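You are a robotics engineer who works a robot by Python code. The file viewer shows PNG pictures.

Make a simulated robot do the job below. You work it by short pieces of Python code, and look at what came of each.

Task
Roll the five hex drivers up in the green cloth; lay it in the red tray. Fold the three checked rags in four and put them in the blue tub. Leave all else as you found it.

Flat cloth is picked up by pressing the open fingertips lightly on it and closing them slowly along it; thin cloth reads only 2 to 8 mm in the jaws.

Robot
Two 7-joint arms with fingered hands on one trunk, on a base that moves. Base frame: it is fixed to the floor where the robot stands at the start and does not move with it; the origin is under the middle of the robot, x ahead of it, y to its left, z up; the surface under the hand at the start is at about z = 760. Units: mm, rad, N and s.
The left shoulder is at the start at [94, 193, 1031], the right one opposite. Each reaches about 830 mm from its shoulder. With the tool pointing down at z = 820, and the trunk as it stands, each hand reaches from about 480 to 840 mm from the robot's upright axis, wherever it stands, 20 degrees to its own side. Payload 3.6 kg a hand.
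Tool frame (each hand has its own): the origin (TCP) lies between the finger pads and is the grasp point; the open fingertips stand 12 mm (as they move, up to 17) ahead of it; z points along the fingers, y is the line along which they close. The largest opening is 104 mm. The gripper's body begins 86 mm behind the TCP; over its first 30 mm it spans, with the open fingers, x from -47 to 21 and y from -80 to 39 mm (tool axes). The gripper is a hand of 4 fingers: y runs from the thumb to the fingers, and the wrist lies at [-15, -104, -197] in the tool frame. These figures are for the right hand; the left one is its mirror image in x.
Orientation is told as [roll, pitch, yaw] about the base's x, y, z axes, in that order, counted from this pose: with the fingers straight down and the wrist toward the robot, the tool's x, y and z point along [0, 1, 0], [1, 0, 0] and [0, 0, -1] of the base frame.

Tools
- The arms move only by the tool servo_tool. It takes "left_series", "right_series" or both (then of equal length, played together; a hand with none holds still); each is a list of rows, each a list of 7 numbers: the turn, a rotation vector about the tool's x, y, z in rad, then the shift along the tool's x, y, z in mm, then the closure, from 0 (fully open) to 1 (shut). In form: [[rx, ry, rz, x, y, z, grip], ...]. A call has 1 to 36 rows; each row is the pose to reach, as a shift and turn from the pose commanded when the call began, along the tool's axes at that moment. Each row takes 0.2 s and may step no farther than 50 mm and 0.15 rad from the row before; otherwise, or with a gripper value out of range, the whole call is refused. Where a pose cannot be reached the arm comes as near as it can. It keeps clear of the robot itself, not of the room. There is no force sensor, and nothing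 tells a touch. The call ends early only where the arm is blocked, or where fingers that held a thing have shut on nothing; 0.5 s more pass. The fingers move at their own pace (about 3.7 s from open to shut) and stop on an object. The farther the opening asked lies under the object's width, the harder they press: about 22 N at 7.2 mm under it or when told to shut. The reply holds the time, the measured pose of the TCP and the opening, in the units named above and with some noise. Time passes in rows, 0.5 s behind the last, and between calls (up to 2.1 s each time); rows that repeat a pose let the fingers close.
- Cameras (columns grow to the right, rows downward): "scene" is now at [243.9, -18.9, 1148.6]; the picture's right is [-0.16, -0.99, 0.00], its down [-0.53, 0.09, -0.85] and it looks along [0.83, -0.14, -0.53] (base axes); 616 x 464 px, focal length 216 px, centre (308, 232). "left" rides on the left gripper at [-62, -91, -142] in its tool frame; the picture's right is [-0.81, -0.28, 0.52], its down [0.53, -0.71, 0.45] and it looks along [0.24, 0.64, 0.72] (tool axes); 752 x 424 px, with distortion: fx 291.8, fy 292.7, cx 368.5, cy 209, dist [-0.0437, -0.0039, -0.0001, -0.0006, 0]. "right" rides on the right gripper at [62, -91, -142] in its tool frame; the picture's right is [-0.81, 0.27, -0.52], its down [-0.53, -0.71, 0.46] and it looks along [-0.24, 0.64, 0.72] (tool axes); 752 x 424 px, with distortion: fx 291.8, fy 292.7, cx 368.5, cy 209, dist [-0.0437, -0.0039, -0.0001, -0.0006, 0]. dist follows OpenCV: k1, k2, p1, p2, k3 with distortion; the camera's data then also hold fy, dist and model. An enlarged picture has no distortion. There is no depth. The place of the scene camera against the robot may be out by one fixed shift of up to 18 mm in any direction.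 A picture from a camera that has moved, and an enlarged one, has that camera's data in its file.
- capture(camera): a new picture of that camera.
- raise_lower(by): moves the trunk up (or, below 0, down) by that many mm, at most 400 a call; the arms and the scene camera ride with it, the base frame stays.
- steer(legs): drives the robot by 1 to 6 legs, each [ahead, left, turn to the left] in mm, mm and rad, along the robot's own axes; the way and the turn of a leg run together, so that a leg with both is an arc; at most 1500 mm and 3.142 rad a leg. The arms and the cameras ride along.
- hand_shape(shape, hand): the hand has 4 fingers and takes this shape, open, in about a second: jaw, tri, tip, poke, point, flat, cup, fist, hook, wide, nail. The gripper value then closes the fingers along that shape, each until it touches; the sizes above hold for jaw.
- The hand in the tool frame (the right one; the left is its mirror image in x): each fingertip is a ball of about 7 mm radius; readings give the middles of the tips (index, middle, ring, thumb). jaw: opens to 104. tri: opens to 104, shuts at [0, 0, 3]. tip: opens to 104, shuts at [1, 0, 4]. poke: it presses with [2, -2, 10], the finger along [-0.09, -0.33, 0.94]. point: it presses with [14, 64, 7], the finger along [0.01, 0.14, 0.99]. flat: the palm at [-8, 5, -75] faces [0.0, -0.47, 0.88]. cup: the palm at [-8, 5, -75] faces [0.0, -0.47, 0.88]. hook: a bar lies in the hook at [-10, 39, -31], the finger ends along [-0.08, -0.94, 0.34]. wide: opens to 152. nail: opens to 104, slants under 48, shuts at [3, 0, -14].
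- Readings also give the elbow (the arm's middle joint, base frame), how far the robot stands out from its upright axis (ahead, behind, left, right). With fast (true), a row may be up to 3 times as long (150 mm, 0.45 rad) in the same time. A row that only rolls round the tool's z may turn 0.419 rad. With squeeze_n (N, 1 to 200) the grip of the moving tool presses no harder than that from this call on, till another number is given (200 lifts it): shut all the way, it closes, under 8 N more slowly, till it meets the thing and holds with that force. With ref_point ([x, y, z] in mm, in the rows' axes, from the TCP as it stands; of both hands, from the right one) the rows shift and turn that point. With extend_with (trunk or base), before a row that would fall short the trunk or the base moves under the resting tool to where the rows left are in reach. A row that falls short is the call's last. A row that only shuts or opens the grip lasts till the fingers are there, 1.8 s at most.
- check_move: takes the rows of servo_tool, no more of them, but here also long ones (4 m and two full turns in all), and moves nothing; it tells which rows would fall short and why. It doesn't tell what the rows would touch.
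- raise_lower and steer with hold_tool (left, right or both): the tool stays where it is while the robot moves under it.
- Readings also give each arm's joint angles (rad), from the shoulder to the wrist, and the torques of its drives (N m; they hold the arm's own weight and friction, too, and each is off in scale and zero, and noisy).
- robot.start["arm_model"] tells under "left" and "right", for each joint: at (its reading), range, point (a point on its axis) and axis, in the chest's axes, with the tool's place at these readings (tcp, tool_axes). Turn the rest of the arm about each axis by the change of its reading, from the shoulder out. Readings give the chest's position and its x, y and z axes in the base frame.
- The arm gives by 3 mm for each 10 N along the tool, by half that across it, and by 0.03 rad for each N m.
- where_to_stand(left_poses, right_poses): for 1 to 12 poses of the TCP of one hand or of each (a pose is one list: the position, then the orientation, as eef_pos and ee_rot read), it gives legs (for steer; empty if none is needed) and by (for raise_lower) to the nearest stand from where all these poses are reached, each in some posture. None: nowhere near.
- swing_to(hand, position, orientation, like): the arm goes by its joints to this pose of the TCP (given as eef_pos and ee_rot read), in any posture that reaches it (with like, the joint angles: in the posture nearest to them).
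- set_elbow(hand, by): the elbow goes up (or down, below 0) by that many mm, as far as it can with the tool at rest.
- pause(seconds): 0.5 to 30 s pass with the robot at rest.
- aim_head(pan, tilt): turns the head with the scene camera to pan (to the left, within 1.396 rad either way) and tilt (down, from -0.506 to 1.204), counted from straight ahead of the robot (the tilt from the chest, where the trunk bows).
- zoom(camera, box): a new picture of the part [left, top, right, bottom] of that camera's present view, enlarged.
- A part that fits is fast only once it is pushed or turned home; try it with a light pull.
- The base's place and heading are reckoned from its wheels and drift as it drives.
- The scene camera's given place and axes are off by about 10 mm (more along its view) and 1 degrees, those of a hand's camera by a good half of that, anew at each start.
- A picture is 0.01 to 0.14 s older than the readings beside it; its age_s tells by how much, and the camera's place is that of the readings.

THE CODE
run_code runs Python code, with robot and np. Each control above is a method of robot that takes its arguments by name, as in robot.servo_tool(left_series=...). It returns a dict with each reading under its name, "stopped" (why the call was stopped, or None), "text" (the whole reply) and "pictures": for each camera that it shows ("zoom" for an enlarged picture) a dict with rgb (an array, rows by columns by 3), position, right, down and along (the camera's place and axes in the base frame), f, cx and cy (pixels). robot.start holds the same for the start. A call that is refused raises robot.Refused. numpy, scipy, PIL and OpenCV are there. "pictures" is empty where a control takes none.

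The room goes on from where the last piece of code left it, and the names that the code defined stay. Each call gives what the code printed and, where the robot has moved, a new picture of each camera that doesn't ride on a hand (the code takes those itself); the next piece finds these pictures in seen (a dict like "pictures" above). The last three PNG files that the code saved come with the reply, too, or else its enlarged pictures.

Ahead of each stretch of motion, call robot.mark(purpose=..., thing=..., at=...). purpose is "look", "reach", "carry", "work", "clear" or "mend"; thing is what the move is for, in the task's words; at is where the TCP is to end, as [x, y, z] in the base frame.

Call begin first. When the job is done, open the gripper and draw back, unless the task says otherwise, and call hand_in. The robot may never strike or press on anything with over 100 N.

Request:
begin()

```text
The code runs in /workdir/runs/start0.
t: 0.0
left_eef_pos: [468.6, 151.0, 1241.4]
left_ee_rot: [-0.002, 0.0, 0.002]
left_finger_gap: 103.6
left_shape: jaw
left_fingertips: [[-6.2, 57.7, 2.8], [11.3, 59.6, 4.1], [28.0, 59.5, -0.2], [0.2, -59.0, 2.4]]
left_joint angles: [2.958, 0.597, -1.199, 1.438, -1.532, 2.011, -2.272]
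left_joint torques: [9.38, -2.26, 4.06, -2.64, -0.45, -0.5, -0.12]
left_elbow: [286.0, 346.0, 1225.0]
right_eef_pos: [444.9, -227.5, 1283.3]
right_ee_rot: [-0.004, 0.0, 0.005]
right_finger_gap: 103.6
right_shape: jaw
right_fingertips: [[6.3, 58.7, 3.6], [-11.5, 59.2, 3.5], [-27.3, 58.2, 0.1], [0.1, -59.1, 1.6]]
right_joint angles: [0.271, 2.442, 1.335, 1.286, -1.199, 1.817, -2.566]
right_joint torques: [7.86, 4.86, 2.97, -2.93, -0.39, -0.74, 0.15]
right_elbow: [192.0, -372.0, 1268.0]
trunk travel left (down, up): [-258.0, 278.0]
robot x, y, heading: [1.3, 0.8, 0.001]
stands out: [540.0, 290.0, 420.0, 440.0]
chest position: [78.2, 0.0, 1042.4]
chest axes: [[0.8055, 0.0, -0.5926], [0.0, 1.0, 0.0], [0.5926, 0.0, 0.8055]]
head pan, tilt: [-0.162, 0.564]
at 0 s; pictures: scene
```

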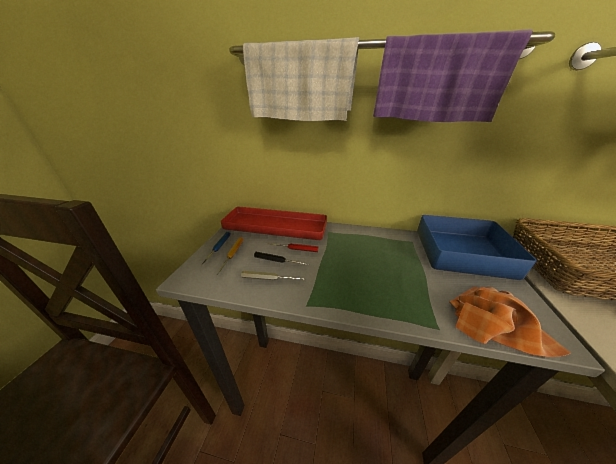

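```python
import json
print(robot.start.keys())
for k,v in robot.start.items():
    if k not in ('pictures','text'): print(k, v)
p=robot.start['pictures']['scene']
print({k:v for k,v in p.items() if k!='rgb'})
from PIL import Image
def save(p,name): Image.fromarray(p['rgb']).save(name)
Z={}
for n,b in dict(a=[170,180,370,330],b=[290,180,610,400],c=[220,10,560,160]).items():
    r=robot.zoom(camera='scene',box=b); Z[n]=r['pictures']['zoom']; print(n,Z[n]['rgb'].shape,{k:v for k,v in Z[n].items() if k!='rgb'})
```

```text
dict_keys(['stopped', 'text', 't', 'left_eef_pos', 'left_ee_rot', 'left_finger_gap', 'left_shape', 'left_fingertips', 'left_joint angles', 'left_joint torques', 'left_elbow', 'right_eef_pos', 'right_ee_rot', 'right_finger_gap', 'right_shape', 'right_fingertips', 'right_joint angles', 'right_joint torques', 'right_elbow', 'trunk travel left (down, up)', 'robot x, y, heading', 'stands out', 'chest position', 'chest axes', 'head pan, tilt', 'pictures', 'arm_model'])
stopped None
t 0.0
left_eef_pos [468.6, 151.0, 1241.4]
left_ee_rot [-0.002, 0.0, 0.002]
left_finger_gap 103.6
left_shape jaw
left_fingertips [[-6.2, 57.7, 2.8], [11.3, 59.6, 4.1], [28.0, 59.5, -0.2], [0.2, -59.0, 2.4]]
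left_joint angles [2.958, 0.597, -1.199, 1.438, -1.532, 2.011, -2.272]
left_joint torques [9.38, -2.26, 4.06, -2.64, -0.45, -0.5, -0.12]
left_elbow [286.0, 346.0, 1225.0]
right_eef_pos [444.9, -227.5, 1283.3]
right_ee_rot [-0.004, 0.0, 0.005]
right_finger_gap 103.6
right_shape jaw
right_fingertips [[6.3, 58.7, 3.6], [-11.5, 59.2, 3.5], [-27.3, 58.2, 0.1], [0.1, -59.1, 1.6]]
right_joint angles [0.271, 2.442, 1.335, 1.286, -1.199, 1.817, -2.566]
right_joint torques [7.86, 4.86, 2.97, -2.93, -0.39, -0.74, 0.15]
right_elbow [192.0, -372.0, 1268.0]
trunk travel left (down, up) [-258.0, 278.0]
robot x, y, heading [1.3, 0.8, 0.001]
stands out [540.0, 290.0, 420.0, 440.0]
chest position [78.2, 0.0, 1042.4]
chest axes [[0.8055, 0.0, -0.5926], [0.0, 1.0, 0.0], [0.5926, 0.0, 0.8055]]
head pan, tilt [-0.162, 0.564]
arm_model {'left': {'at': [2.95921, 0.59725, -1.19991, 1.4385, -1.53292, 2.00992, -2.27312], 'range': [[-1.15192, 2.96706], [-0.40143, 2.56563], [-2.56563, 2.56563], [0.03491, 2.51327], [-2.86234, 2.86234], [-2.00713, 2.00713], [-3.00197, 3.00197]], 'point': [[20.0, 124.6, 0.0], [20.0, 192.6, 0.0], [34.0, 245.2, 76.1], [59.2, 345.6, 270.6], [42.4, 301.3, 354.9], [-4.4, 166.2, 488.7], [48.3, 166.2, 472.9]], 'axis': [[0.0, -1.0, 0.0], [-0.9834, 0.0, 0.1814], [-0.15, -0.5624, -0.8131], [0.9535, -0.2997, 0.0314], [0.2394, 0.6897, -0.6833], [0.2191, 0.6473, 0.7301], [-0.9579, 0.0004, 0.2871]], 'slides': [False, False, False, False, False, False, False], 'tcp': [196.5, 151.0, 391.7], 'tool_axes': [[-0.0001, 1.0, -0.0018], [0.8058, 0.0011, 0.5922], [0.5922, -0.0014, -0.8058]]}, 'right': {'at': [0.27, 2.44224, 1.33465, 1.28631, -1.19904, 1.81636, -2.56528], 'range': [[-1.15192, 2.96706], [-0.40143, 2.56563], [-2.56563, 2.56563], [0.03491, 2.51327], [-2.86234, 2.86234], [-2.00713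, 2.00713], [-3.00197, 3.00197]], 'point': [[20.0, -124.6, 0.0], [20.0, -192.6, 0.0], [0.9, -252.9, 69.0], [-42.0, -371.8, 249.5], [-48.3, -346.7, 342.7], [-48.4, -242.2, 508.3], [4.3, -242.3, 492.6]], 'axis': [[0.0, -1.0, 0.0], [-0.9638, 0.0, -0.2667], [-0.2041, -0.6437, 0.7376], [-0.9772, 0.1791, -0.1141], [-0.001, 0.5334, 0.8459], [-0.1572, 0.8353, -0.5269], [0.9582, -0.0002, -0.2861]], 'slides': [False, False, False, False, False, False, False], 'tcp': [152.6, -227.5, 411.4], 'tool_axes': [[-0.0015, 1.0, -0.0056], [0.8052, 0.0045, 0.593], [0.593, -0.0037, -0.8052]]}}
{'position': array([ 243.9,  -18.9, 1148.6]), 'right': array([-0.1612, -0.9869,  0.    ]), 'down': array([-0.5268,  0.0861, -0.8456]), 'along': array([ 0.8346, -0.1364, -0.5338]), 'f': 215.9, 'cx': 308.0, 'cy': 232.0, 'age_s': 0.046}
a (464, 616, 3) {'position': array([ 243.9,  -18.9, 1148.6]), 'right': array([-0.1612, -0.9869,  0.    ]), 'down': array([-0.5268,  0.0861, -0.8456]), 'along': array([ 0.8346, -0.1364, -0.5338]), 'f': 664.8, 'cx': 425.0, 'cy': 161.2, 'age_s': 0.046}
b (464, 616, 3) {'position': array([ 243.9,  -18.9, 1148.6]), 'right': array([-0.1612, -0.9869,  0.    ]), 'down': array([-0.5268,  0.0861, -0.8456]), 'along': array([ 0.8346, -0.1364, -0.5338]), 'f': 415.5, 'cx': 34.6, 'cy': 120.3, 'age_s': 0.046}
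c (464, 616, 3) {'position': array([ 243.9,  -18.9, 1148.6]), 'right': array([-0.1612, -0.9869,  0.    ]), 'down': array([-0.5268,  0.0861, -0.8456]), 'along': array([ 0.8346, -0.1364, -0.5338]), 'f': 391.1, 'cx': 159.4, 'cy': 420.3, 'age_s': 0.046}
at 0 s; pictures: 002_zoom.png, 003_zoom.png, 004_zoom.png
```

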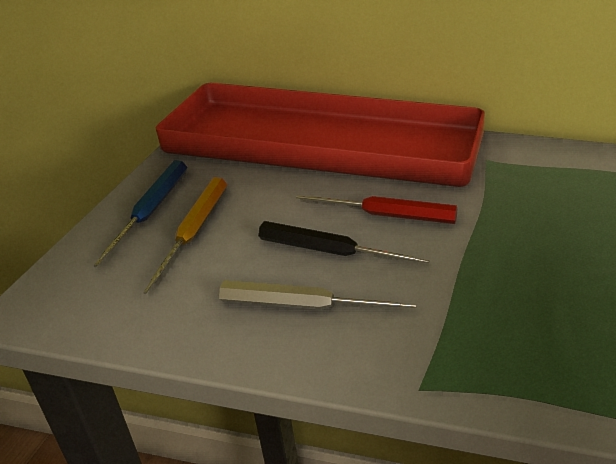

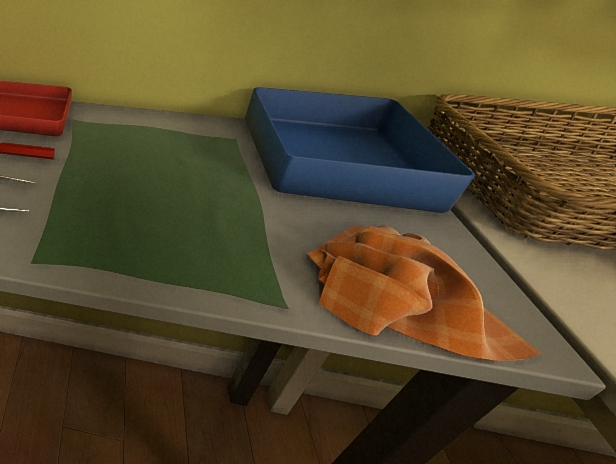

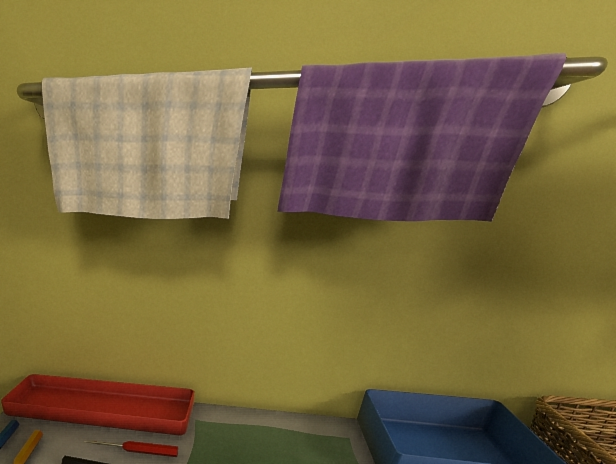

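```python
import cv2
from scipy.spatial.transform import Rotation as Rot
np.set_printoptions(precision=1,suppress=True,linewidth=160)
def ray(p,u,v):
    if p.get('dist') is not None:
        K=np.array([[p['f'],0,p['cx']],[0,p.get('fy',p['f']),p['cy']],[0,0,1.]])
        x,y=cv2.undistortPoints(np.array([[[u,v]]],float),K,np.array(p['dist'],float))[0,0]
    else:
        x=(u-p['cx'])/p['f']; y=(v-p['cy'])/p.get('fy',p['f'])
    d=np.array(p['along'])+x*np.array(p['right'])+y*np.array(p['down'])
    return np.array(p['position'],float),d/np.linalg.norm(d)
def onz(p,u,v,z):
    o,d=ray(p,u,v); return o+d*(z-o[2])/d[2]
def onx(p,u,v,x):
    o,d=ray(p,u,v); return o+d*(x-o[0])/d[0]
def proj(p,X):
    X=np.asarray(X,float)-p['position']
    c=np.array([X@p['right'],X@p['down'],X@p['along']])
    x,y=c[0]/c[2],c[1]/c[2]
    if p.get('dist') is not None:
        k1,k2,p1,p2,k3=p['dist']; r2=x*x+y*y; s=1+k1*r2+k2*r2*r2+k3*r2**3
        x,y=x*s+2*p1*x*y+p2*(r2+2*x*x), y*s+p1*(r2+2*y*y)+2*p2*x*y
    return np.array([p['cx']+p['f']*x,p['cy']+p.get('fy',p['f'])*y])
def tri(*obs):
    A=np.zeros((3,3));b=np.zeros(3);R=[]
    for p,u,v in obs:
        o,d=ray(p,u,v);M=np.eye(3)-np.outer(d,d);A+=M;b+=M@o;R.append((o,M))
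    X=np.linalg.solve(A,b)
    return X,[round(float(np.linalg.norm(M@(X-o))),1) for o,M in R]
def cap(c,name=None):
    r=robot.capture(camera=c); p=r['pictures'][c]
    if name: save(p,name)
    return p
def zoom(c,box,name=None):
    p=robot.zoom(camera=c,box=[int(b) for b in box])['pictures']['zoom']
    if name: save(p,name)
    return p
S0=robot.start['pictures']['scene']
L0=cap('left','l0.png');R0=cap('right','r0.png')
print({k:v for k,v in L0.items() if k!='rgb'})
for n,(u,v) in dict(tFL=(157,290),tFR=(604,372),cFL=(307,306),cFR=(439,329),cBL=(329,233),cBR=(412,242),ragR=(571,354),ragL=(449,301)).items(): print(n,onz(S0,u,v,760))
```

```text
{'position': array([ 377.7,   87.9, 1383.2]), 'right': array([-0.3, -0.8, -0.5]), 'down': array([-0.7,  0.5, -0.5]), 'along': array([ 0.6,  0.2, -0.7]), 'f': 291.8, 'cx': 368.5, 'cy': 209.0, 'fy': 292.7, 'dist': array([-0., -0., -0., -0.,  0.]), 'model': 'radial', 'age_s': 0.017}
tFL [655.4 275.7 760. ]
tFR [ 341.6 -533.7  760. ]
cFL [552.8 -67.2 760. ]
cFR [ 456.6 -315.1  760. ]
cBL [ 834.  -186.6  760. ]
cBR [ 740.7 -431.1  760. ]
ragR [ 374.7 -514.4  760. ]
ragL [ 515. -383.  760.]
at 0 s; pictures: l0.png, r0.png
```

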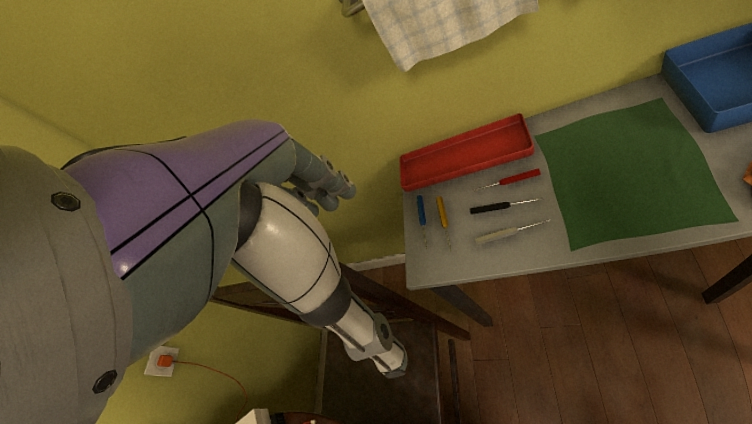

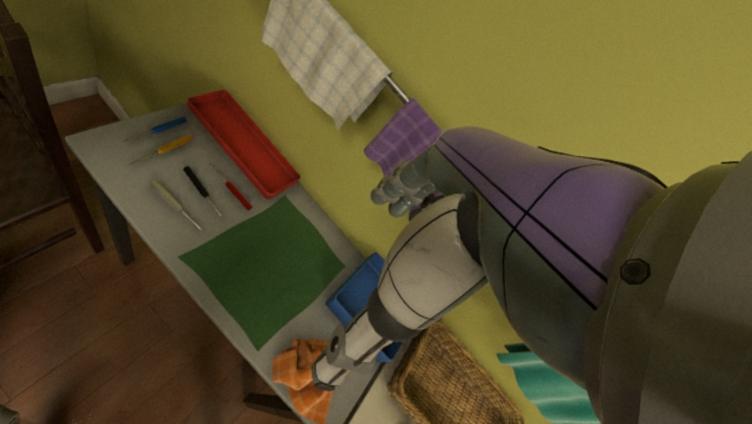

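```python
np.set_printoptions(precision=3,suppress=True,linewidth=160)
ZL=zoom('left',[390,90,750,300],'zl.png')
ZR=zoom('right',[50,60,410,360],'zr.png')
ZR2=zoom('right',[230,0,470,180],'zr2.png')
for z in (ZL,ZR,ZR2): print({k:v for k,v in z.items() if k!='rgb'}, z['rgb'].shape)
```

```text
{'position': array([ 377.7,   87.9, 1383.2]), 'right': array([-0.275, -0.812, -0.515]), 'down': array([-0.715,  0.53 , -0.456]), 'along': array([ 0.643,  0.243, -0.726]), 'f': 508.3, 'cx': -28.2, 'cy': 239.1, 'age_s': 0.017} (421, 752, 3)
{'position': array([ 353.8, -165.6, 1424.8]), 'right': array([ 0.279, -0.806,  0.521]), 'down': array([-0.711, -0.538, -0.452]), 'along': array([ 0.645, -0.244, -0.724]), 'f': 375.0, 'cx': 572.7, 'cy': 208.6, 'age_s': 0.014} (421, 752, 3)
{'position': array([ 353.8, -165.6, 1424.8]), 'right': array([ 0.279, -0.806,  0.521]), 'down': array([-0.711, -0.538, -0.452]), 'along': array([ 0.645, -0.244, -0.724]), 'f': 655.5, 'cx': 419.3, 'cy': 485.5, 'age_s': 0.014} (421, 752, 3)
at 0 s; pictures: zl.png, zr.png, zr2.png
```

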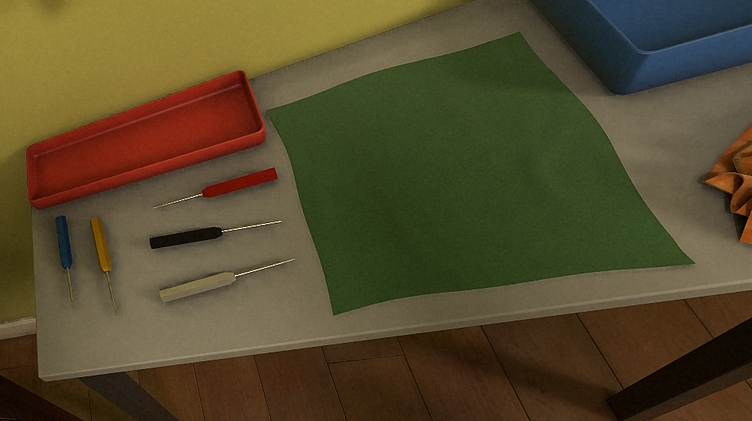

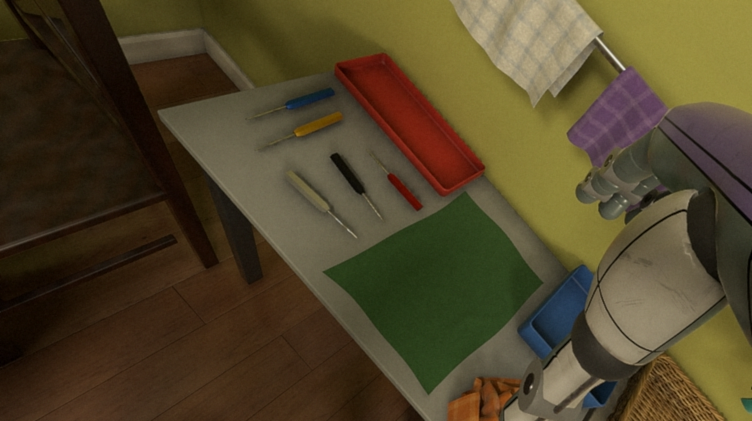

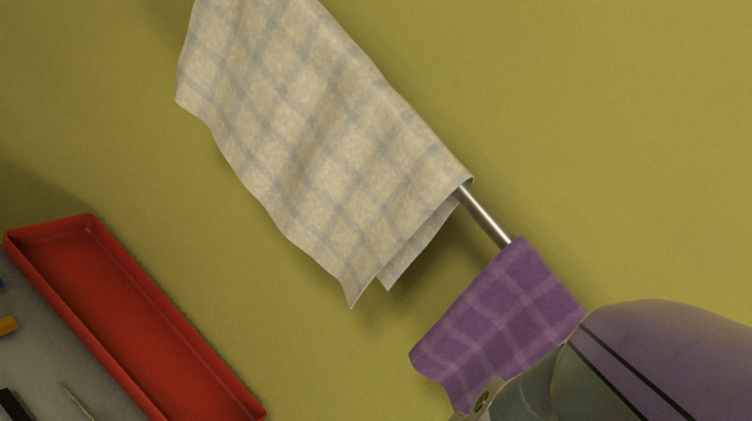

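```python
np.set_printoptions(precision=1,suppress=True,linewidth=160)
A,B,C=Z['a'],Z['b'],Z['c']
pts=dict(cFL=[(ZL,334,315),(ZR,323,271),(A,419,390)],
cBL=[(ZL,266,111),(ZR,466,192),(A,486,162)],
cBR=[(ZL,520,32),(ZR,542,282),(B,236,140)],
cFR=[(ZL,695,264),(ZR,430,394),(B,288,308)],
tFL=[(ZL,40,377),(ZR,158,111),(S0,157,290)],
redend=[(ZL,277,174),(ZR,420,208),(A,457,214)],
whtip=[(ZL,296,259),(ZR,357,238),(A,417,306)],
trayFRtop=[(ZL,265,127),(ZR,446,191),(A,470,167)],
trayBRtop=[(ZL,244,70),(ZR,485,168),(A,486,110)],
trayBLtop=[(ZL,25,148),(ZR,385,53),(A,205,84)],
trayFLtop=[(ZL,30,200),(ZR,335,64),(A,157,127)],
wragBL=[(L0,405,70),(ZR2,175,100),(C,62,212)],
wragBR=[(ZR2,351,309),(C,229,218)],
wragBRback=[(ZR2,387,292),(C,238,200)],
wragTR=[(ZR2,473,179),(C,251,69)],
pragTL=[(ZR2,522,237),(C,303,66)],
pragBL=[(ZR2,409,357),(C,278,211)],
)
for n,o in pts.items():
    print(n,*tri(*o), tri(*o[:2])[0])
```

```text
cFL [554.3 -54.2 761.5] [7.4, 6.7, 11.0] [554.8 -48.6 764.6]
cBL [ 814.5 -162.7  775.8] [11.7, 6.0, 13.9] [ 826.1 -158.4  760.6]
cBR [ 716.  -386.3  784.5] [14.5, 7.8, 20.8] [ 726.5 -381.9  775.1]
cFR [ 457.9 -287.5  773.9] [13.4, 6.6, 19.4] [ 465.7 -283.8  761.8]
tFL [650.  273.6 765.3] [4.6, 4.8, 1.6] [648.8 273.3 767.7]
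redend [ 722.3 -112.6  783.5] [9.9, 5.8, 13.9] [ 728.3 -106.4  774.8]
whtip [620.9 -62.3 775.8] [8.5, 6.6, 11.7] [622.7 -56.4 773.7]
trayFRtop [ 773.3 -134.6  801.7] [10.8, 8.0, 14.7] [ 775.5 -127.3  801.5]
trayBRtop [ 863.3 -169.7  812.2] [12.3, 6.8, 16.8] [ 873.9 -163.4  801.4]
trayBLtop [982.3 131.1 808.2] [9.3, 6.5, 9.6] [995.9 139.9 793.8]
trayFLtop [879.  164.9 811.9] [7.3, 6.3, 7.4] [884.1 170.9 805.1]
wragBL [ 838.5   22.4 1102.6] [10.1, 6.0, 9.2] [ 856.3   29.2 1089.4]
wragBR [ 741.4 -177.9 1106.4] [5.6, 5.6] [ 741.4 -177.9 1106.4]
wragBRback [ 759.9 -193.  1123.9] [6.0, 6.0] [ 759.9 -193.  1123.9]
wragTR [ 746.1 -191.6 1239. ] [3.3, 3.3] [ 746.1 -191.6 1239. ]
pragTL [ 725.5 -235.2 1239.5] [5.3, 5.3] [ 725.5 -235.2 1239.5]
pragBL [ 726.6 -231.  1113.8] [5.5, 5.5] [ 726.6 -231.  1113.8]
at 0 s; pictures: none, as the robot has not moved
```

```python
from scipy.optimize import least_squares
AM=robot.start['arm_model']
R0m=np.array([[0,1,0],[1,0,0],[0,0,-1.]]).T
def rpy2R(r): return Rot.from_euler('xyz',r).as_matrix()@R0m
def R2rpy(R): return Rot.from_matrix(R@R0m.T).as_euler('xyz')
def fk(h,q,full=False):
    m=AM[h]; R=np.eye(3); t=np.zeros(3); P=[];Ax=[]
    for i in range(7):
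        a=np.array(m['axis'][i]);a=a/np.linalg.norm(a);p=np.array(m['point'][i])
        P.append(R@p+t);Ax.append(R@a)
        Ri=Rot.from_rotvec(a*(q[i]-m['at'][i])).as_matrix()
        t=R@(p-Ri@p)+t; R=R@Ri
    pos=R@np.array(m['tcp'])+t; Rt=R@np.array(m['tool_axes']).T
    return (pos,Rt,np.array(P),np.array(Ax)) if full else (pos,Rt)
ST=robot.start
def chest(st): return np.array(st['chest position']),np.array(st['chest axes']).T
cp,cR=chest(ST)
for h in ('left','right'):
    p,R,P,Ax=fk(h,ST[h+'_joint angles'],True); print(h,cp+cR@p,R2rpy(cR@R)); print((cR@P.T).T+cp)
    p,R,P,Ax=fk(h,np.zeros(7),True); print('zero',p,R,P,Ax)
th=-0.364
def T2(X,th=th): 
    c,s=np.cos(th),np.sin(th); return np.array([c*X[0]+s*X[1],-s*X[0]+c*X[1],X[2]])
for n,o in pts.items(): print(n,T2(tri(*o[:2])[0]))
for n,(a,b) in dict(blue=((61,216),(73,308)),yellow=((96,218),(116,315)),white=((160,296),(296,259)),black=((150,243),(282,221)),red=((277,174),(153,207))).items():
    X=T2(onz(ZL,*a,770));Y=T2(onz(ZL,*b,768)); print(n,X,Y,np.linalg.norm(X-Y))
for u,v in [(40,377),(400,331),(750,288),(300,62),(470,2),(33,210)]: print(T2(onz(ZL,u,v,762)))
```

```text
left [ 468.5  150.9 1241.1] [-0.  0.  0.]
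[[  94.3  124.6 1030.5]
 [  94.3  192.6 1030.5]
 [ 150.8  245.2 1083.5]
 [ 286.5  345.5 1225.1]
 [ 323.   301.3 1303. ]
 [ 364.6  166.3 1438.5]
 [ 397.6  166.2 1394.5]]
zero [ -15.2  177.6 -820.3] [[-0.   0.8 -0.6]
 [ 1.   0.   0. ]
 [ 0.  -0.6 -0.8]] [[  20.   124.6    0. ]
 [  20.   192.6    0. ]
 [  20.   192.6  -93.6]
 [  49.1  192.5 -312. ]
 [  19.9  192.6 -404.1]
 [  20.   192.7 -600. ]
 [  20.   192.7 -655. ]] [[ 0. -1.  0.]
 [ 1.  0. -0.]
 [ 0. -0.  1.]
 [ 0. -1. -0.]
 [-0. -0.  1.]
 [-0. -1. -0.]
 [-0. -0.  1.]]
right [ 444.5 -227.7 1283.8] [-0. -0.  0.]
[[  94.3 -124.6 1030.5]
 [  94.3 -192.6 1030.5]
 [ 119.7 -252.9 1097.5]
 [ 192.  -371.9 1268.3]
 [ 242.  -346.8 1347.2]
 [ 339.9 -242.4 1480.8]
 [ 373.1 -242.5 1437. ]]
zero [ -15.3 -177.5 -820.4] [[ 0.   0.8 -0.6]
 [ 1.  -0.  -0. ]
 [ 0.  -0.6 -0.8]] [[  20.  -124.6    0. ]
 [  20.  -192.6    0. ]
 [  20.  -192.5  -93.6]
 [  49.1 -192.6 -312. ]
 [  20.  -192.6 -404.3]
 [  20.  -192.7 -600.1]
 [  20.1 -192.6 -655.1]] [[ 0. -1.  0.]
 [-1.  0.  0.]
 [-0. -0. -1.]
 [ 0. -1.  0.]
 [-0. -0. -1.]
 [-0. -1.  0.]
 [-0.  0. -1.]]
cFL [535.7 152.1 764.6]
cBL [828.3 146.1 760.6]
cBR [814.9 -98.3 775.1]
cFR [536.2 -99.4 761.8]
tFL [509.  486.4 767.7]
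redend [718.5 159.8 774.8]
whtip [601.9 169.  773.7]
trayFRtop [770.  157.1 801.5]
trayBRtop [874.8 158.4 801.4]
trayBLtop [880.9 485.3 793.8]
trayFLtop [765.4 474.5 805.1]
wragBL [ 789.8  332.1 1089.4]
wragBR [ 756.1   97.7 1106.4]
wragBRback [ 778.8   90.2 1123.9]
wragTR [ 765.5   86.6 1239. ]
pragTL [ 761.7   38.5 1239.5]
pragBL [ 761.2   42.8 1113.8]
blue [752.5 443.6 770. ] [601.4 436.3 768. ] 151.34226307983167
yellow [732.4 390.7 770. ] [580.6 379.4 768. ] 152.234856570723
white [594.5 321.6 770. ] [609.5 170.  768. ] 152.25978271090474
black [671.6 322.6 770. ] [661.  171.2 768. ] 151.7970410121196
red [725.8 160.4 770. ] [726.9 311.  768. ] 150.59801668281892
[515.3 491.3 762. ]
[515.2 105.5 762. ]
[ 513.8 -115.4  762. ]
[897.5  91.4 762. ]
[898.9 -86.3 762. ]
[784.2 492.8 762. ]
at 0 s; pictures: none, as the robot has not moved
```

```python
for n,(u,v) in dict(postfoot=(212,420),tlegFL=(240,414),tlegFR=(428,462),tlegBL=(265,347)).items(): print(n,T2(onz(S0,u,v,0)))
ZC=zoom('scene',[0,150,300,464],'c1.png')
ZC2=zoom('left',[180,220,540,424],'c2.png')
ZC3=zoom('right',[0,0,200,300],'c3.png')
def ik(h,pos,R,q0,cp,cR,w=0.0):
    pc=cR.T@(np.asarray(pos,float)-cp); Rc=cR.T@R
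    rg=np.array(AM[h]['range'])
    def f(q):
        p,Rt=fk(h,q); return np.r_[(p-pc)/100,Rot.from_matrix(Rt@Rc.T).as_rotvec()*2,w*(q-q0)]
    s=least_squares(f,np.clip(q0,rg[:,0]+1e-3,rg[:,1]-1e-3),bounds=(rg[:,0],rg[:,1]),max_nfev=60)
    e=f(s.x); return s.x,np.linalg.norm(e[:3])*100,np.linalg.norm(e[3:6])/2
print(robot.where_to_stand(left_poses=[[831,13,770,0,0,-0.364-1.57],[877,6,790,0,0,-0.364],[540,-90,770,0,0,-0.7]],right_poses=[[490,-250,770,0,0,0],[616,-208,780,0,0.85,-0.364],[616,-208,780,0,-0.6,-0.364]])['text'])
```

```text
postfoot [491.4 532.2   0. ]
tlegFL [533.6 426.6   0. ]
tlegFR [ 541.2 -322.3    0. ]
tlegBL [829.8 428.3   0. ]
legs: [[375.0, 150.0, 0.0], [0.0, 0.0, -0.262]]
by: 100.0
at 0 s; pictures: scene, c1.png, c2.png, c3.png
```

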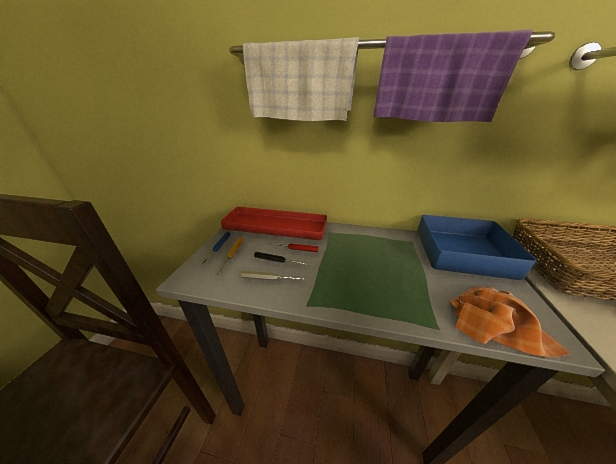

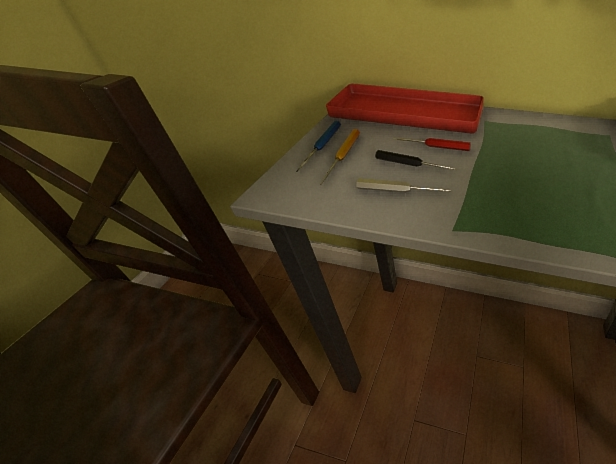

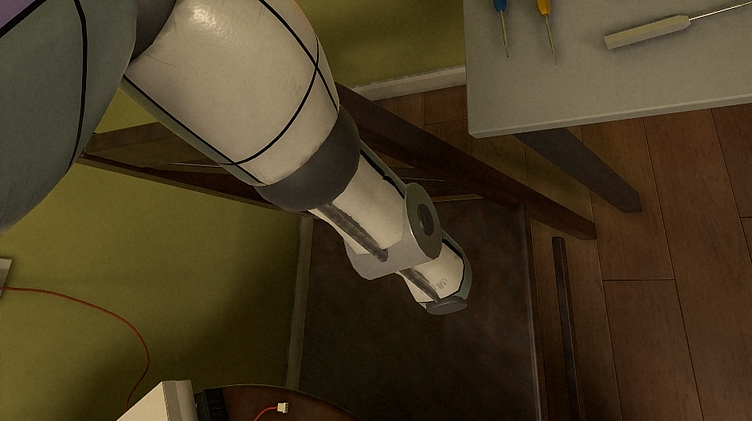

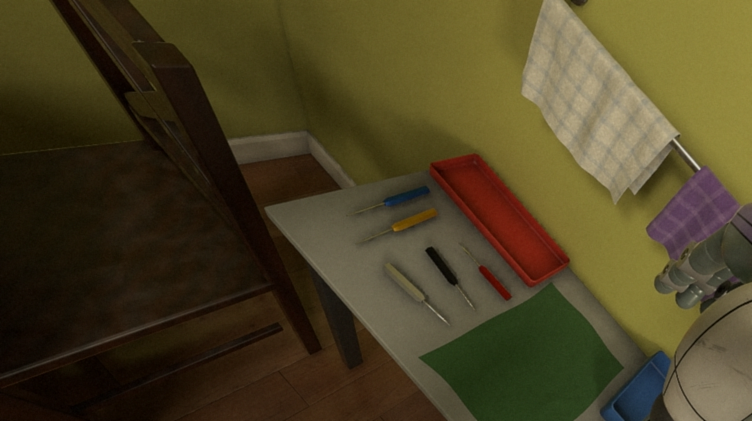

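```python
X,e=tri((ZC,133,77),(ZC3,188,67)); print('chair top',T2(X),e)
X,e=tri((ZC,311,404),(ZC3,313,353),(ZC2,594,238)); print('chair foot',T2(X),e)
def TR(yaw=0,lean=0,roll=0):
    # lean>0: wrist goes away from robot (about the tool's own x), roll>0: wrist goes to the tool's right (-y at yaw 0)
    return Rot.from_euler('z',yaw,degrees=True).as_matrix()@Rot.from_euler('y',lean,degrees=True).as_matrix()@Rot.from_euler('x',roll,degrees=True).as_matrix()@R0m
print(TR(0,30,0)@[-15,-104,-197],TR(0,0,20)@[-15,-104,-197])
rng=np.random.default_rng(0)
qL0=np.array([0.3,0.6,0,1.3,0,0.5,0]);
def best(h,pos,R,cp,cR,n=6):
    rg=np.array(AM[h]['range']);out=[]
    for i in range(n):
        q0=rg[:,0]+rng.random(7)*(rg[:,1]-rg[:,0])
        q,ep,er=ik(h,pos,R,q0,cp,cR); out.append((ep+er*100,q))
        if ep+er*100<0.5: break
    out.sort(key=lambda a:a[0]); return out[0]
poses=[('left','blue',(705,441,770),TR(-88)),('left','yel',(685,387,770),TR(-86)),('left','red',(726,204,770),TR(0,-10)),('left','place',(650,25,775),TR()),('left','tray',(822,320,795),TR()),('left','pinch',(545,110,765),TR(-25)),
('right','pinch',(545,-60,765),TR(25)),('right','l-35',(640,25,780),TR(0,-35)),('right','l+50',(640,25,790),TR(0,50)),('left','l+50',(640,25,790),TR(0,50)),('right','tray',(822,320,795),TR())]
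for u0,v0 in [(80,120),(150,120),(200,120)]:
    print(u0,v0,[(h[0],n,round(best(h,np.array(p)-[u0,v0,0],R,cp,cR)[0])) for h,n,p,R in poses])
```

```text
chair top [495.8 504.7 992.5] [2.0, 2.0]
chair foot [491.8 555.9 -49.6] [3.6, 5.5, 6.2]
[  8.4 -15.  222.6] [-104.   -81.5  180. ]
80 120 [('l', 'blue', 0), ('l', 'yel', 0), ('l', 'red', 0), ('l', 'place', 0), ('l', 'tray', 0), ('l', 'pinch', 0), ('r', 'pinch', 0), ('r', 'l-35', 0), ('r', 'l+50', 0), ('l', 'l+50', 8), ('r', 'tray', 50)]
150 120 [('l', 'blue', 0), ('l', 'yel', 0), ('l', 'red', 0), ('l', 'place', 0), ('l', 'tray', 0), ('l', 'pinch', 0), ('r', 'pinch', 11), ('r', 'l-35', 0), ('r', 'l+50', 0), ('l', 'l+50', 0), ('r', 'tray', 10)]
200 120 [('l', 'blue', 0), ('l', 'yel', 0), ('l', 'red', 0), ('l', 'place', 0), ('l', 'tray', 0), ('l', 'pinch', 12), ('r', 'pinch', 46), ('r', 'l-35', 17), ('r', 'l+50', 0), ('l', 'l+50', 0), ('r', 'tray', 0)]
at 0 s; pictures: none, as the robot has not moved
```

```python
def B2(U,th=-0.364):
    c,s=np.cos(th),np.sin(th); return np.array([c*U[0]-s*U[1],s*U[0]+c*U[1],U[2]])
def leg_to(st,xy,head):
    x,y,h=st['robot x, y, heading']; d=np.array(xy[:2])-[x,y]; c,s=np.cos(h),np.sin(h)
    d=np.array([c*d[0]+s*d[1],-s*d[0]+c*d[1]]); t=head-h
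    if abs(t)>1e-4:
        V=np.array([[np.sin(t)/t,-(1-np.cos(t))/t],[(1-np.cos(t))/t,np.sin(t)/t]]); d=np.linalg.solve(V,d)
    return [float(d[0]),float(d[1]),float(t)]
lg=leg_to(ST,B2([100,90,0]),-0.364); print(lg)
robot.mark(purpose='reach',thing='hex drivers',at=B2([568,241,1241]).tolist())
ST=robot.steer(legs=[lg]); print(ST['text'])
ST=robot.aim_head(pan=0.08,tilt=0.80); print(ST['text'])
```

```text
[114.17175577435405, 69.72137832597085, -0.365]
t: 1.9
left_eef_pos: [616.5, 22.0, 1241.2]
left_ee_rot: [-0.002, 0.0, -0.361]
left_finger_gap: 103.6
left_shape: jaw
left_fingertips: [[-6.2, 57.7, 2.8], [11.3, 59.6, 4.1], [28.0, 59.5, -0.2], [0.2, -59.0, 2.4]]
left_joint angles: [2.96, 0.597, -1.199, 1.438, -1.532, 2.011, -2.272]
left_joint torques: [8.96, -1.87, 4.21, -3.05, -0.45, -0.49, -0.16]
left_elbow: [515.0, 269.0, 1225.0]
right_eef_pos: [460.2, -323.5, 1283.1]
right_ee_rot: [-0.003, 0.0, -0.358]
right_finger_gap: 103.6
right_shape: jaw
right_fingertips: [[6.3, 58.7, 3.6], [-11.5, 59.2, 3.5], [-27.3, 58.2, 0.1], [0.1, -59.1, 1.6]]
right_joint angles: [0.271, 2.442, 1.335, 1.286, -1.199, 1.817, -2.566]
right_joint torques: [7.96, 5.05, 2.77, -3.37, -0.35, -0.66, 0.09]
right_elbow: [172.0, -369.0, 1268.0]
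trunk travel left (down, up): [-258.0, 278.0]
robot x, y, heading: [121.5, 49.2, -0.364]
stands out: [540.0, 290.0, 420.0, 440.0]
chest position: [197.9, 19.2, 1042.3]
chest axes: [[0.753, -0.2855, -0.5929], [0.3544, 0.9351, -0.0001], [0.5544, -0.2101, 0.8053]]
head pan, tilt: [-0.162, 0.564]
t: 3.0
left_eef_pos: [616.4, 22.1, 1241.4]
left_ee_rot: [-0.002, 0.0, -0.361]
left_finger_gap: 103.6
left_shape: jaw
left_fingertips: [[-6.2, 57.7, 2.8], [11.3, 59.6, 4.1], [28.0, 59.5, -0.2], [0.2, -59.0, 2.4]]
left_joint angles: [2.958, 0.597, -1.199, 1.438, -1.532, 2.011, -2.272]
left_joint torques: [9.42, -2.35, 4.42, -2.67, -0.48, -0.51, -0.1]
left_elbow: [515.0, 269.0, 1225.0]
right_eef_pos: [460.0, -323.5, 1283.3]
right_ee_rot: [-0.003, 0.0, -0.358]
right_finger_gap: 103.6
right_shape: jaw
right_fingertips: [[6.3, 58.7, 3.6], [-11.5, 59.2, 3.5], [-27.3, 58.2, 0.1], [0.1, -59.1, 1.6]]
right_joint angles: [0.271, 2.442, 1.335, 1.286, -1.199, 1.817, -2.566]
right_joint torques: [7.89, 4.83, 2.74, -3.15, -0.39, -0.73, 0.12]
right_elbow: [173.0, -369.0, 1268.0]
trunk travel left (down, up): [-258.0, 278.0]
robot x, y, heading: [121.8, 49.3, -0.364]
stands out: [540.0, 290.0, 420.0, 440.0]
chest position: [197.8, 19.3, 1042.4]
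chest axes: [[0.7531, -0.2858, -0.5926], [0.3548, 0.935, 0.0], [0.554, -0.2102, 0.8055]]
head pan, tilt: [0.08, 0.799]
at 3 s; pictures: scene
```

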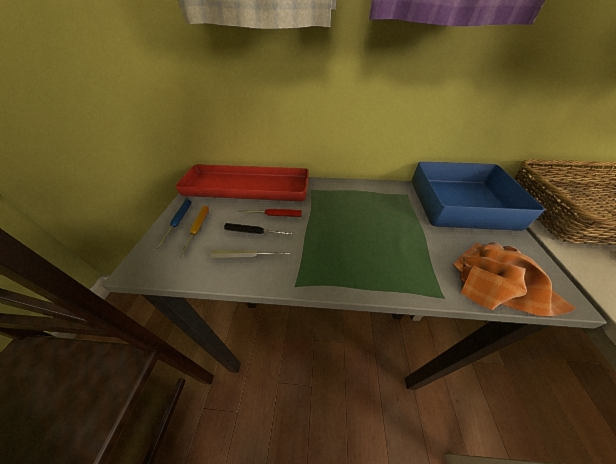

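```python
TH=-0.364; RB=Rot.from_euler('z',TH).as_matrix()   # table frame -> base frame
def toT(p):
    q=dict(p)
    for k in ('position','right','down','along'): q[k]=RB.T@np.array(p[k],float)
    return q
def meas(h,st=None):
    st=st or ST
    return RB.T@np.array(st[h+'_eef_pos']), RB.T@rpy2R(st[h+'_ee_rot'])
def tips(h,st=None):
    st=st or ST; p,R=meas(h,st); return p+np.array(st[h+'_fingertips'])@R.T
CMD={}; GR={'left':0.,'right':0.}
def sync(h): CMD[h]=meas(h)
sync('left');sync('right')
PICS=[]
def shot(c,box=None,name=None,keep=True):
    p=toT(cap(c) if box is None else zoom(c,box)); p['cam']=c; p['st']=ST
    if name: save(p,name)
    if keep: PICS.append(p)
    return p
def g_of(gap): return float(np.clip(1-gap/104.,0,1))
def slerp(Ra,Rb,t): return Ra@Rot.from_rotvec(Rot.from_matrix(Ra.T@Rb).as_rotvec()*t).as_matrix()
def ang(Ra,Rb): return np.linalg.norm(Rot.from_matrix(Ra.T@Rb).as_rotvec())
def seg(h,wps,step=40,rstep=0.12):
    # wps: (pos,R,gap or None,[n rows]); returns list of (pos,R,grip)
    p,R=CMD[h]; g=GR[h]; out=[]
    for w in wps:
        p2=p if w[0] is None else np.array(w[0],float); R2=R if w[1] is None else w[1]; g2=g if w[2] is None else g_of(w[2])
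        n=max(1,int(np.ceil(max(np.linalg.norm(p2-p)/step,ang(R,R2)/rstep))))
        if len(w)>3 and w[3]: n=w[3]
        for i in range(1,n+1): t=i/n; out.append((p+(p2-p)*t,slerp(R,R2,t),g+(g2-g)*t))
        p,R,g=p2,R2,g2
    return out
def rnd(h,tr,k=1,keep=0):
    # round the corners of a row list (ends fixed, the last `keep` rows untouched)
    P=np.array([CMD[h][0]]+[t[0] for t in tr])
    for _ in range(k):
        Q=P.copy(); e=len(P)-1-keep
        Q[1:e]=0.25*P[:e-1]+0.5*P[1:e]+0.25*P[2:e+1]; P=Q
    return [(P[i+1],t[1],t[2]) for i,t in enumerate(tr)]
def rows(h,tr):
    p0,R0=CMD[h]
    return [[*map(float,Rot.from_matrix(R0.T@R).as_rotvec()),*map(float,R0.T@(p-p0)),float(np.clip(g,0,1))] for p,R,g in tr]
def pad(a,n): return a+[a[-1]]*(n-len(a))
def report(hs=('left','right')):
    for h in hs:
        p,R=meas(h); print(h,p,'err',p-CMD[h][0],'rot',round(ang(R,CMD[h][1]),3),'gap',ST[h+'_finger_gap'],'q',np.round(ST[h+'_joint angles'],2).tolist(),'elb',RB.T@np.array(ST[h+'_elbow']))
def check(left=None,right=None):
    n=max(len(left or []),len(right or [])); kw={}
    if left: kw['left_series']=rows('left',pad(left,n))
    if right: kw['right_series']=rows('right',pad(right,n))
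    r=robot.check_move(**kw); print(n,'rows:',r['text']); return r
def go(left=None,right=None,quiet=False,**kw):
    global ST
    n=max(len(left or []),len(right or [])); T={}
    if left: T['left']=pad(left,n)
    if right: T['right']=pad(right,n)
    for i in range(0,n,36):
        a={h+'_series':rows(h,t[i:i+36]) for h,t in T.items()}
        ST=robot.servo_tool(**a,**kw)
        for h,t in T.items(): e=t[i:i+36][-1]; CMD[h]=(e[0],e[1]); GR[h]=e[2]
        if ST['stopped']:
            print('STOPPED',ST['stopped'],ST['text'][:600]); report(T.keys())
            for h in T: sync(h)
            return False
    if not quiet: report(T.keys())
    return True
def mark(purpose,thing,at): robot.mark(purpose=purpose,thing=thing,at=[float(x) for x in RB@np.array(at,float)])
def chestT(st=None):
    cp,cR=chest(st or ST); return RB.T@cp,RB.T@cR
S1=shot('scene'); S1a=shot('scene',[130,150,330,300],'s1a.png'); S1b=shot('scene',[270,150,616,410])
L1=shot('left');R1=shot('right')
L1a=shot('left',[380,60,752,270],'l1a.png'); R1a=shot('right',[0,60,400,340],'r1a.png')
report()
tr=seg('left',[((598,278,850),TR(0),45)])
r=check(left=tr)
```

```text
left [ 568.1  240.1 1241.4] err [0. 0. 0.] rot 0.0 gap 103.6 q [2.96, 0.6, -1.2, 1.44, -1.53, 2.01, -2.27] elb [ 385.5  434.7 1225. ]
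right [ 545.  -138.5 1283.3] err [0. 0. 0.] rot 0.0 gap 103.6 q [0.27, 2.44, 1.34, 1.29, -1.2, 1.82, -2.57] elb [ 293.  -283.2 1268. ]
10 rows: every row is in reach
left fingertips at the last pose, as now bent (base frame): [[710.0, 21.0, 847.0], [717.0, 36.0, 846.0], [724.0, 52.0, 850.0], [602.0, 68.0, 848.0]]
at 3 s; pictures: scene, s1a.png, l1a.png, r1a.png
```

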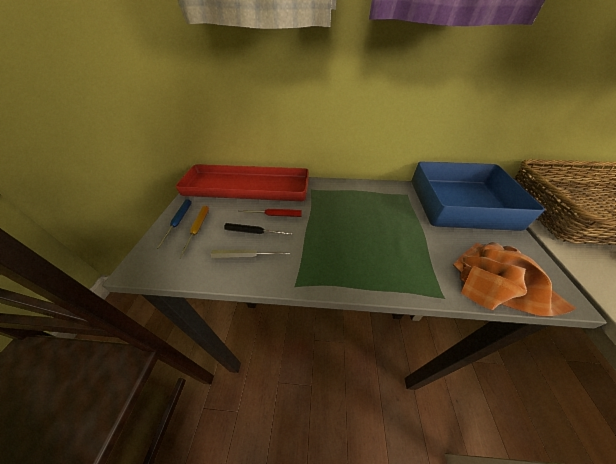

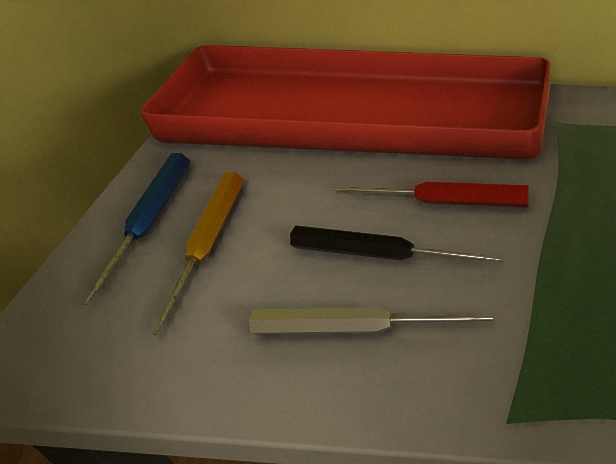

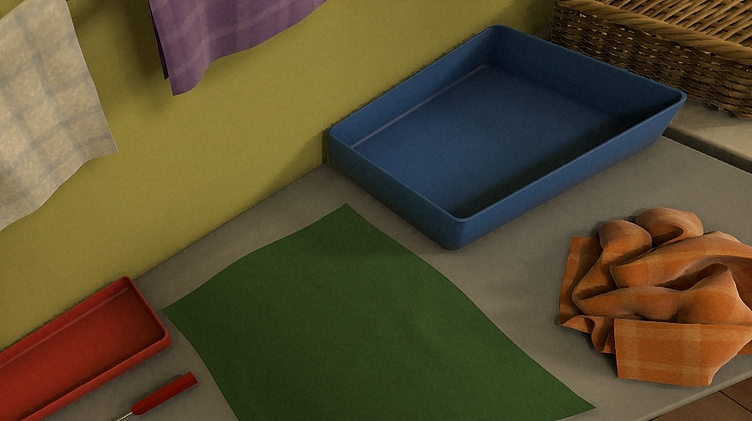

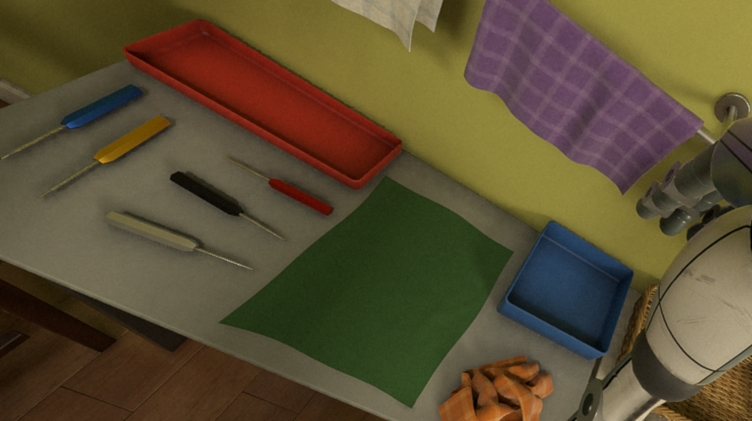

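```python
def Rx(a): c,s=np.cos(a),np.sin(a); return np.array([[1,0,0],[0,c,-s],[0,s,c]])
def Ry(a): c,s=np.cos(a),np.sin(a); return np.array([[c,0,s],[0,1,0],[-s,0,c]])
def Rz(a): c,s=np.cos(a),np.sin(a); return np.array([[c,-s,0],[s,c,0],[0,0,1]])
ZERO={h:fk(h,np.zeros(7),True) for h in AM}
RG=np.array(AM['left']['range'])
def iks(h,pos,R,cpR=None,N=72):
    # all postures over the elbow's swivel: list of (psi,q,margin,elbow,wrist)
    cp,cR=cpR or chestT(); s=1 if h=='left' else -1
    p0,Rt0,P,_=ZERO[h]; S=P[1];E0=P[3]-S;W0=P[5]
    pc=cR.T@(np.asarray(pos,float)-cp); Rf=cR.T@R@Rt0.T; W=pc-Rf@(p0-W0); d=W-S; D=np.linalg.norm(d)
    F0=W0-P[3]; a=np.hypot(E0[0],E0[2]); b=np.hypot(F0[0],F0[2])
    c=(D*D-a*a-b*b)/(2*a*b)
    if abs(c)>1: return []
    q4=np.arccos(c)+np.arctan2(E0[0],-E0[2])-np.arctan2(F0[0],-F0[2])
    w=E0+Ry(-q4)@F0; w1=w/np.linalg.norm(w); e1=E0-w1*(E0@w1); e1/=np.linalg.norm(e1); M0=np.c_[w1,e1,np.cross(w1,e1)]
    n=d/D; dn=cR.T@[0,0,-1.]; dn=dn-n*(dn@n); dn/=np.linalg.norm(dn); ou=np.cross(n,dn); ou*=np.sign((cR@ou)@(cR@[0,s,0]))
    out=[]
    for psi in np.arange(N)*2*np.pi/N-np.pi/2:
        e=dn*np.cos(psi)+ou*np.sin(psi); Rs=np.c_[n,e,np.cross(n,e)]@M0.T
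        A=Rot.from_matrix(Rs).as_euler('YXZ'); Wr=Rot.from_matrix((Rs@Ry(-q4)).T@Rf).as_euler('ZYZ')
        for A2 in (A,[A[0]+np.pi,np.pi-A[1],A[2]+np.pi]):
            for W2 in (Wr,[Wr[0]+np.pi,-Wr[1],Wr[2]+np.pi]):
                q=np.array([-A2[0],s*A2[1],s*A2[2],q4,s*W2[0],-W2[1],W2[2]]); q=(q+np.pi)%(2*np.pi)-np.pi
                m=min((q-RG[:,0]).min(),(RG[:,1]-q).min())
                if m>0: out.append((round(np.degrees(psi)),q,m,cp+cR@(S+Rs@E0),cp+cR@W))
    return out
def show(h,pos,R,cpR=None,pick=(20,45,70,100,130)):
    o=iks(h,pos,R,cpR)
    print(h,np.array(pos),'wrist',o[0][4] if o else None)
    for sg in (1,-1):
        oo=[x for x in o if np.sign(x[1][5])==sg and x[1][1]<1.57 and -20<=x[0]<=180]
        print('  j6 sign',sg,'psi',[x[0] for x in oo][::2])
        for x in oo:
            if x[0] in pick: print('     ',x[0],np.round(x[1],2).tolist(),x[3].round())
print(T2(onz(S0,0,195,992)))
show('left',(598,278,770),TR(0),pick=(45,70,100))
show('left',(700,441,770),TR(90),pick=(45,70,100))
show('left',(685,387,770),TR(-86),pick=(20,45,70,100))
show('left',(650,25,775),TR(0),pick=(45,70,100))
```

```text
[489.1 707.7 992. ]
left [598 278 770] wrist [493.5 293.1 967.1]
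  j6 sign 1 psi [25, 35, 45, 55, 65, 75, 85, 95, 105, 115]
      45 [1.06, 0.68, -0.41, 2.27, -2.63, 1.72, -2.44] [321. 469. 815.]
      70 [1.4, 0.99, -0.88, 2.27, -2.46, 1.49, -2.1] [339. 530. 907.]
      100 [2.31, 1.08, -1.93, 2.27, -2.37, 1.16, -1.72] [ 366.  543. 1038.]
  j6 sign -1 psi [-20, -10, 0, 10, 20, 30, 40, 50, 60, 70, 80, 90, 100, 110, 120]
      45 [1.06, 0.68, -0.41, 2.27, 0.51, -1.72, 0.71] [321. 469. 815.]
      70 [1.4, 0.99, -0.88, 2.27, 0.68, -1.49, 1.04] [339. 530. 907.]
      100 [2.31, 1.08, -1.93, 2.27, 0.78, -1.16, 1.42] [ 366.  543. 1038.]
left [700 441 770] wrist [684.9 336.6 967.1]
  j6 sign 1 psi [-20, -10, 0, 80, 90, 100, 110, 120, 130]
      100 [2.21, 0.76, -1.79, 1.39, -2.05, 1.75, -0.94] [ 439.  477. 1026.]
  j6 sign -1 psi [-20, -10, 0, 80, 90, 100, 110, 120, 130]
      100 [2.21, 0.76, -1.79, 1.39, 1.1, -1.75, 2.2] [ 439.  477. 1026.]
left [685 387 770] wrist [692.7 492.3 967.1]
  j6 sign 1 psi [20, 30, 40, 50, 60, 70, 80, 90, 100, 110, 120, 130]
      20 [1.52, 0.49, -0.05, 1.07, -2.06, 1.97, 1.73] [425. 427. 878.]
      45 [1.58, 0.7, -0.47, 1.07, -1.67, 1.75, 1.8] [410. 471. 907.]
      70 [1.78, 0.85, -1.0, 1.07, -1.3, 1.52, 1.77] [404. 501. 954.]
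      100 [2.18, 0.9, -1.76, 1.07, -0.83, 1.28, 1.64] [ 409.  509. 1019.]
  j6 sign -1 psi [20, 30, 40, 50, 60, 70, 80, 90, 100, 110, 120, 130]
      20 [1.52, 0.49, -0.05, 1.07, 1.08, -1.97, -1.42] [425. 427. 878.]
      45 [1.58, 0.7, -0.47, 1.07, 1.48, -1.75, -1.35] [410. 471. 907.]
      70 [1.78, 0.85, -1.0, 1.07, 1.85, -1.52, -1.37] [404. 501. 954.]
      100 [2.18, 0.9, -1.76, 1.07, 2.32, -1.28, -1.5] [ 409.  509. 1019.]
left [650  25 775] wrist [545.5  40.1 972.1]
  j6 sign 1 psi [-5, 5, 50, 60, 70, 80, 90, 100, 110, 120, 130, 140, 150, 160]
      45 [1.55, 0.09, -1.01, 1.75, -2.86, 1.8, -2.09] [451. 286. 851.]
      70 [1.85, 0.21, -1.36, 1.75, -2.54, 1.65, -1.77] [487. 320. 928.]
      100 [2.24, 0.21, -1.8, 1.75, -2.23, 1.37, -1.47] [ 505.  320. 1035.]
  j6 sign -1 psi [-5, 5, 15, 25, 35, 45, 55, 65, 75, 85, 95, 105, 115, 125, 135, 145, 155]
      45 [1.55, 0.09, -1.01, 1.75, 0.28, -1.8, 1.06] [451. 286. 851.]
      70 [1.85, 0.21, -1.36, 1.75, 0.6, -1.65, 1.37] [487. 320. 928.]
      100 [2.24, 0.21, -1.8, 1.75, 0.91, -1.37, 1.67] [ 505.  320. 1035.]
at 3 s; pictures: none, as the robot has not moved
```

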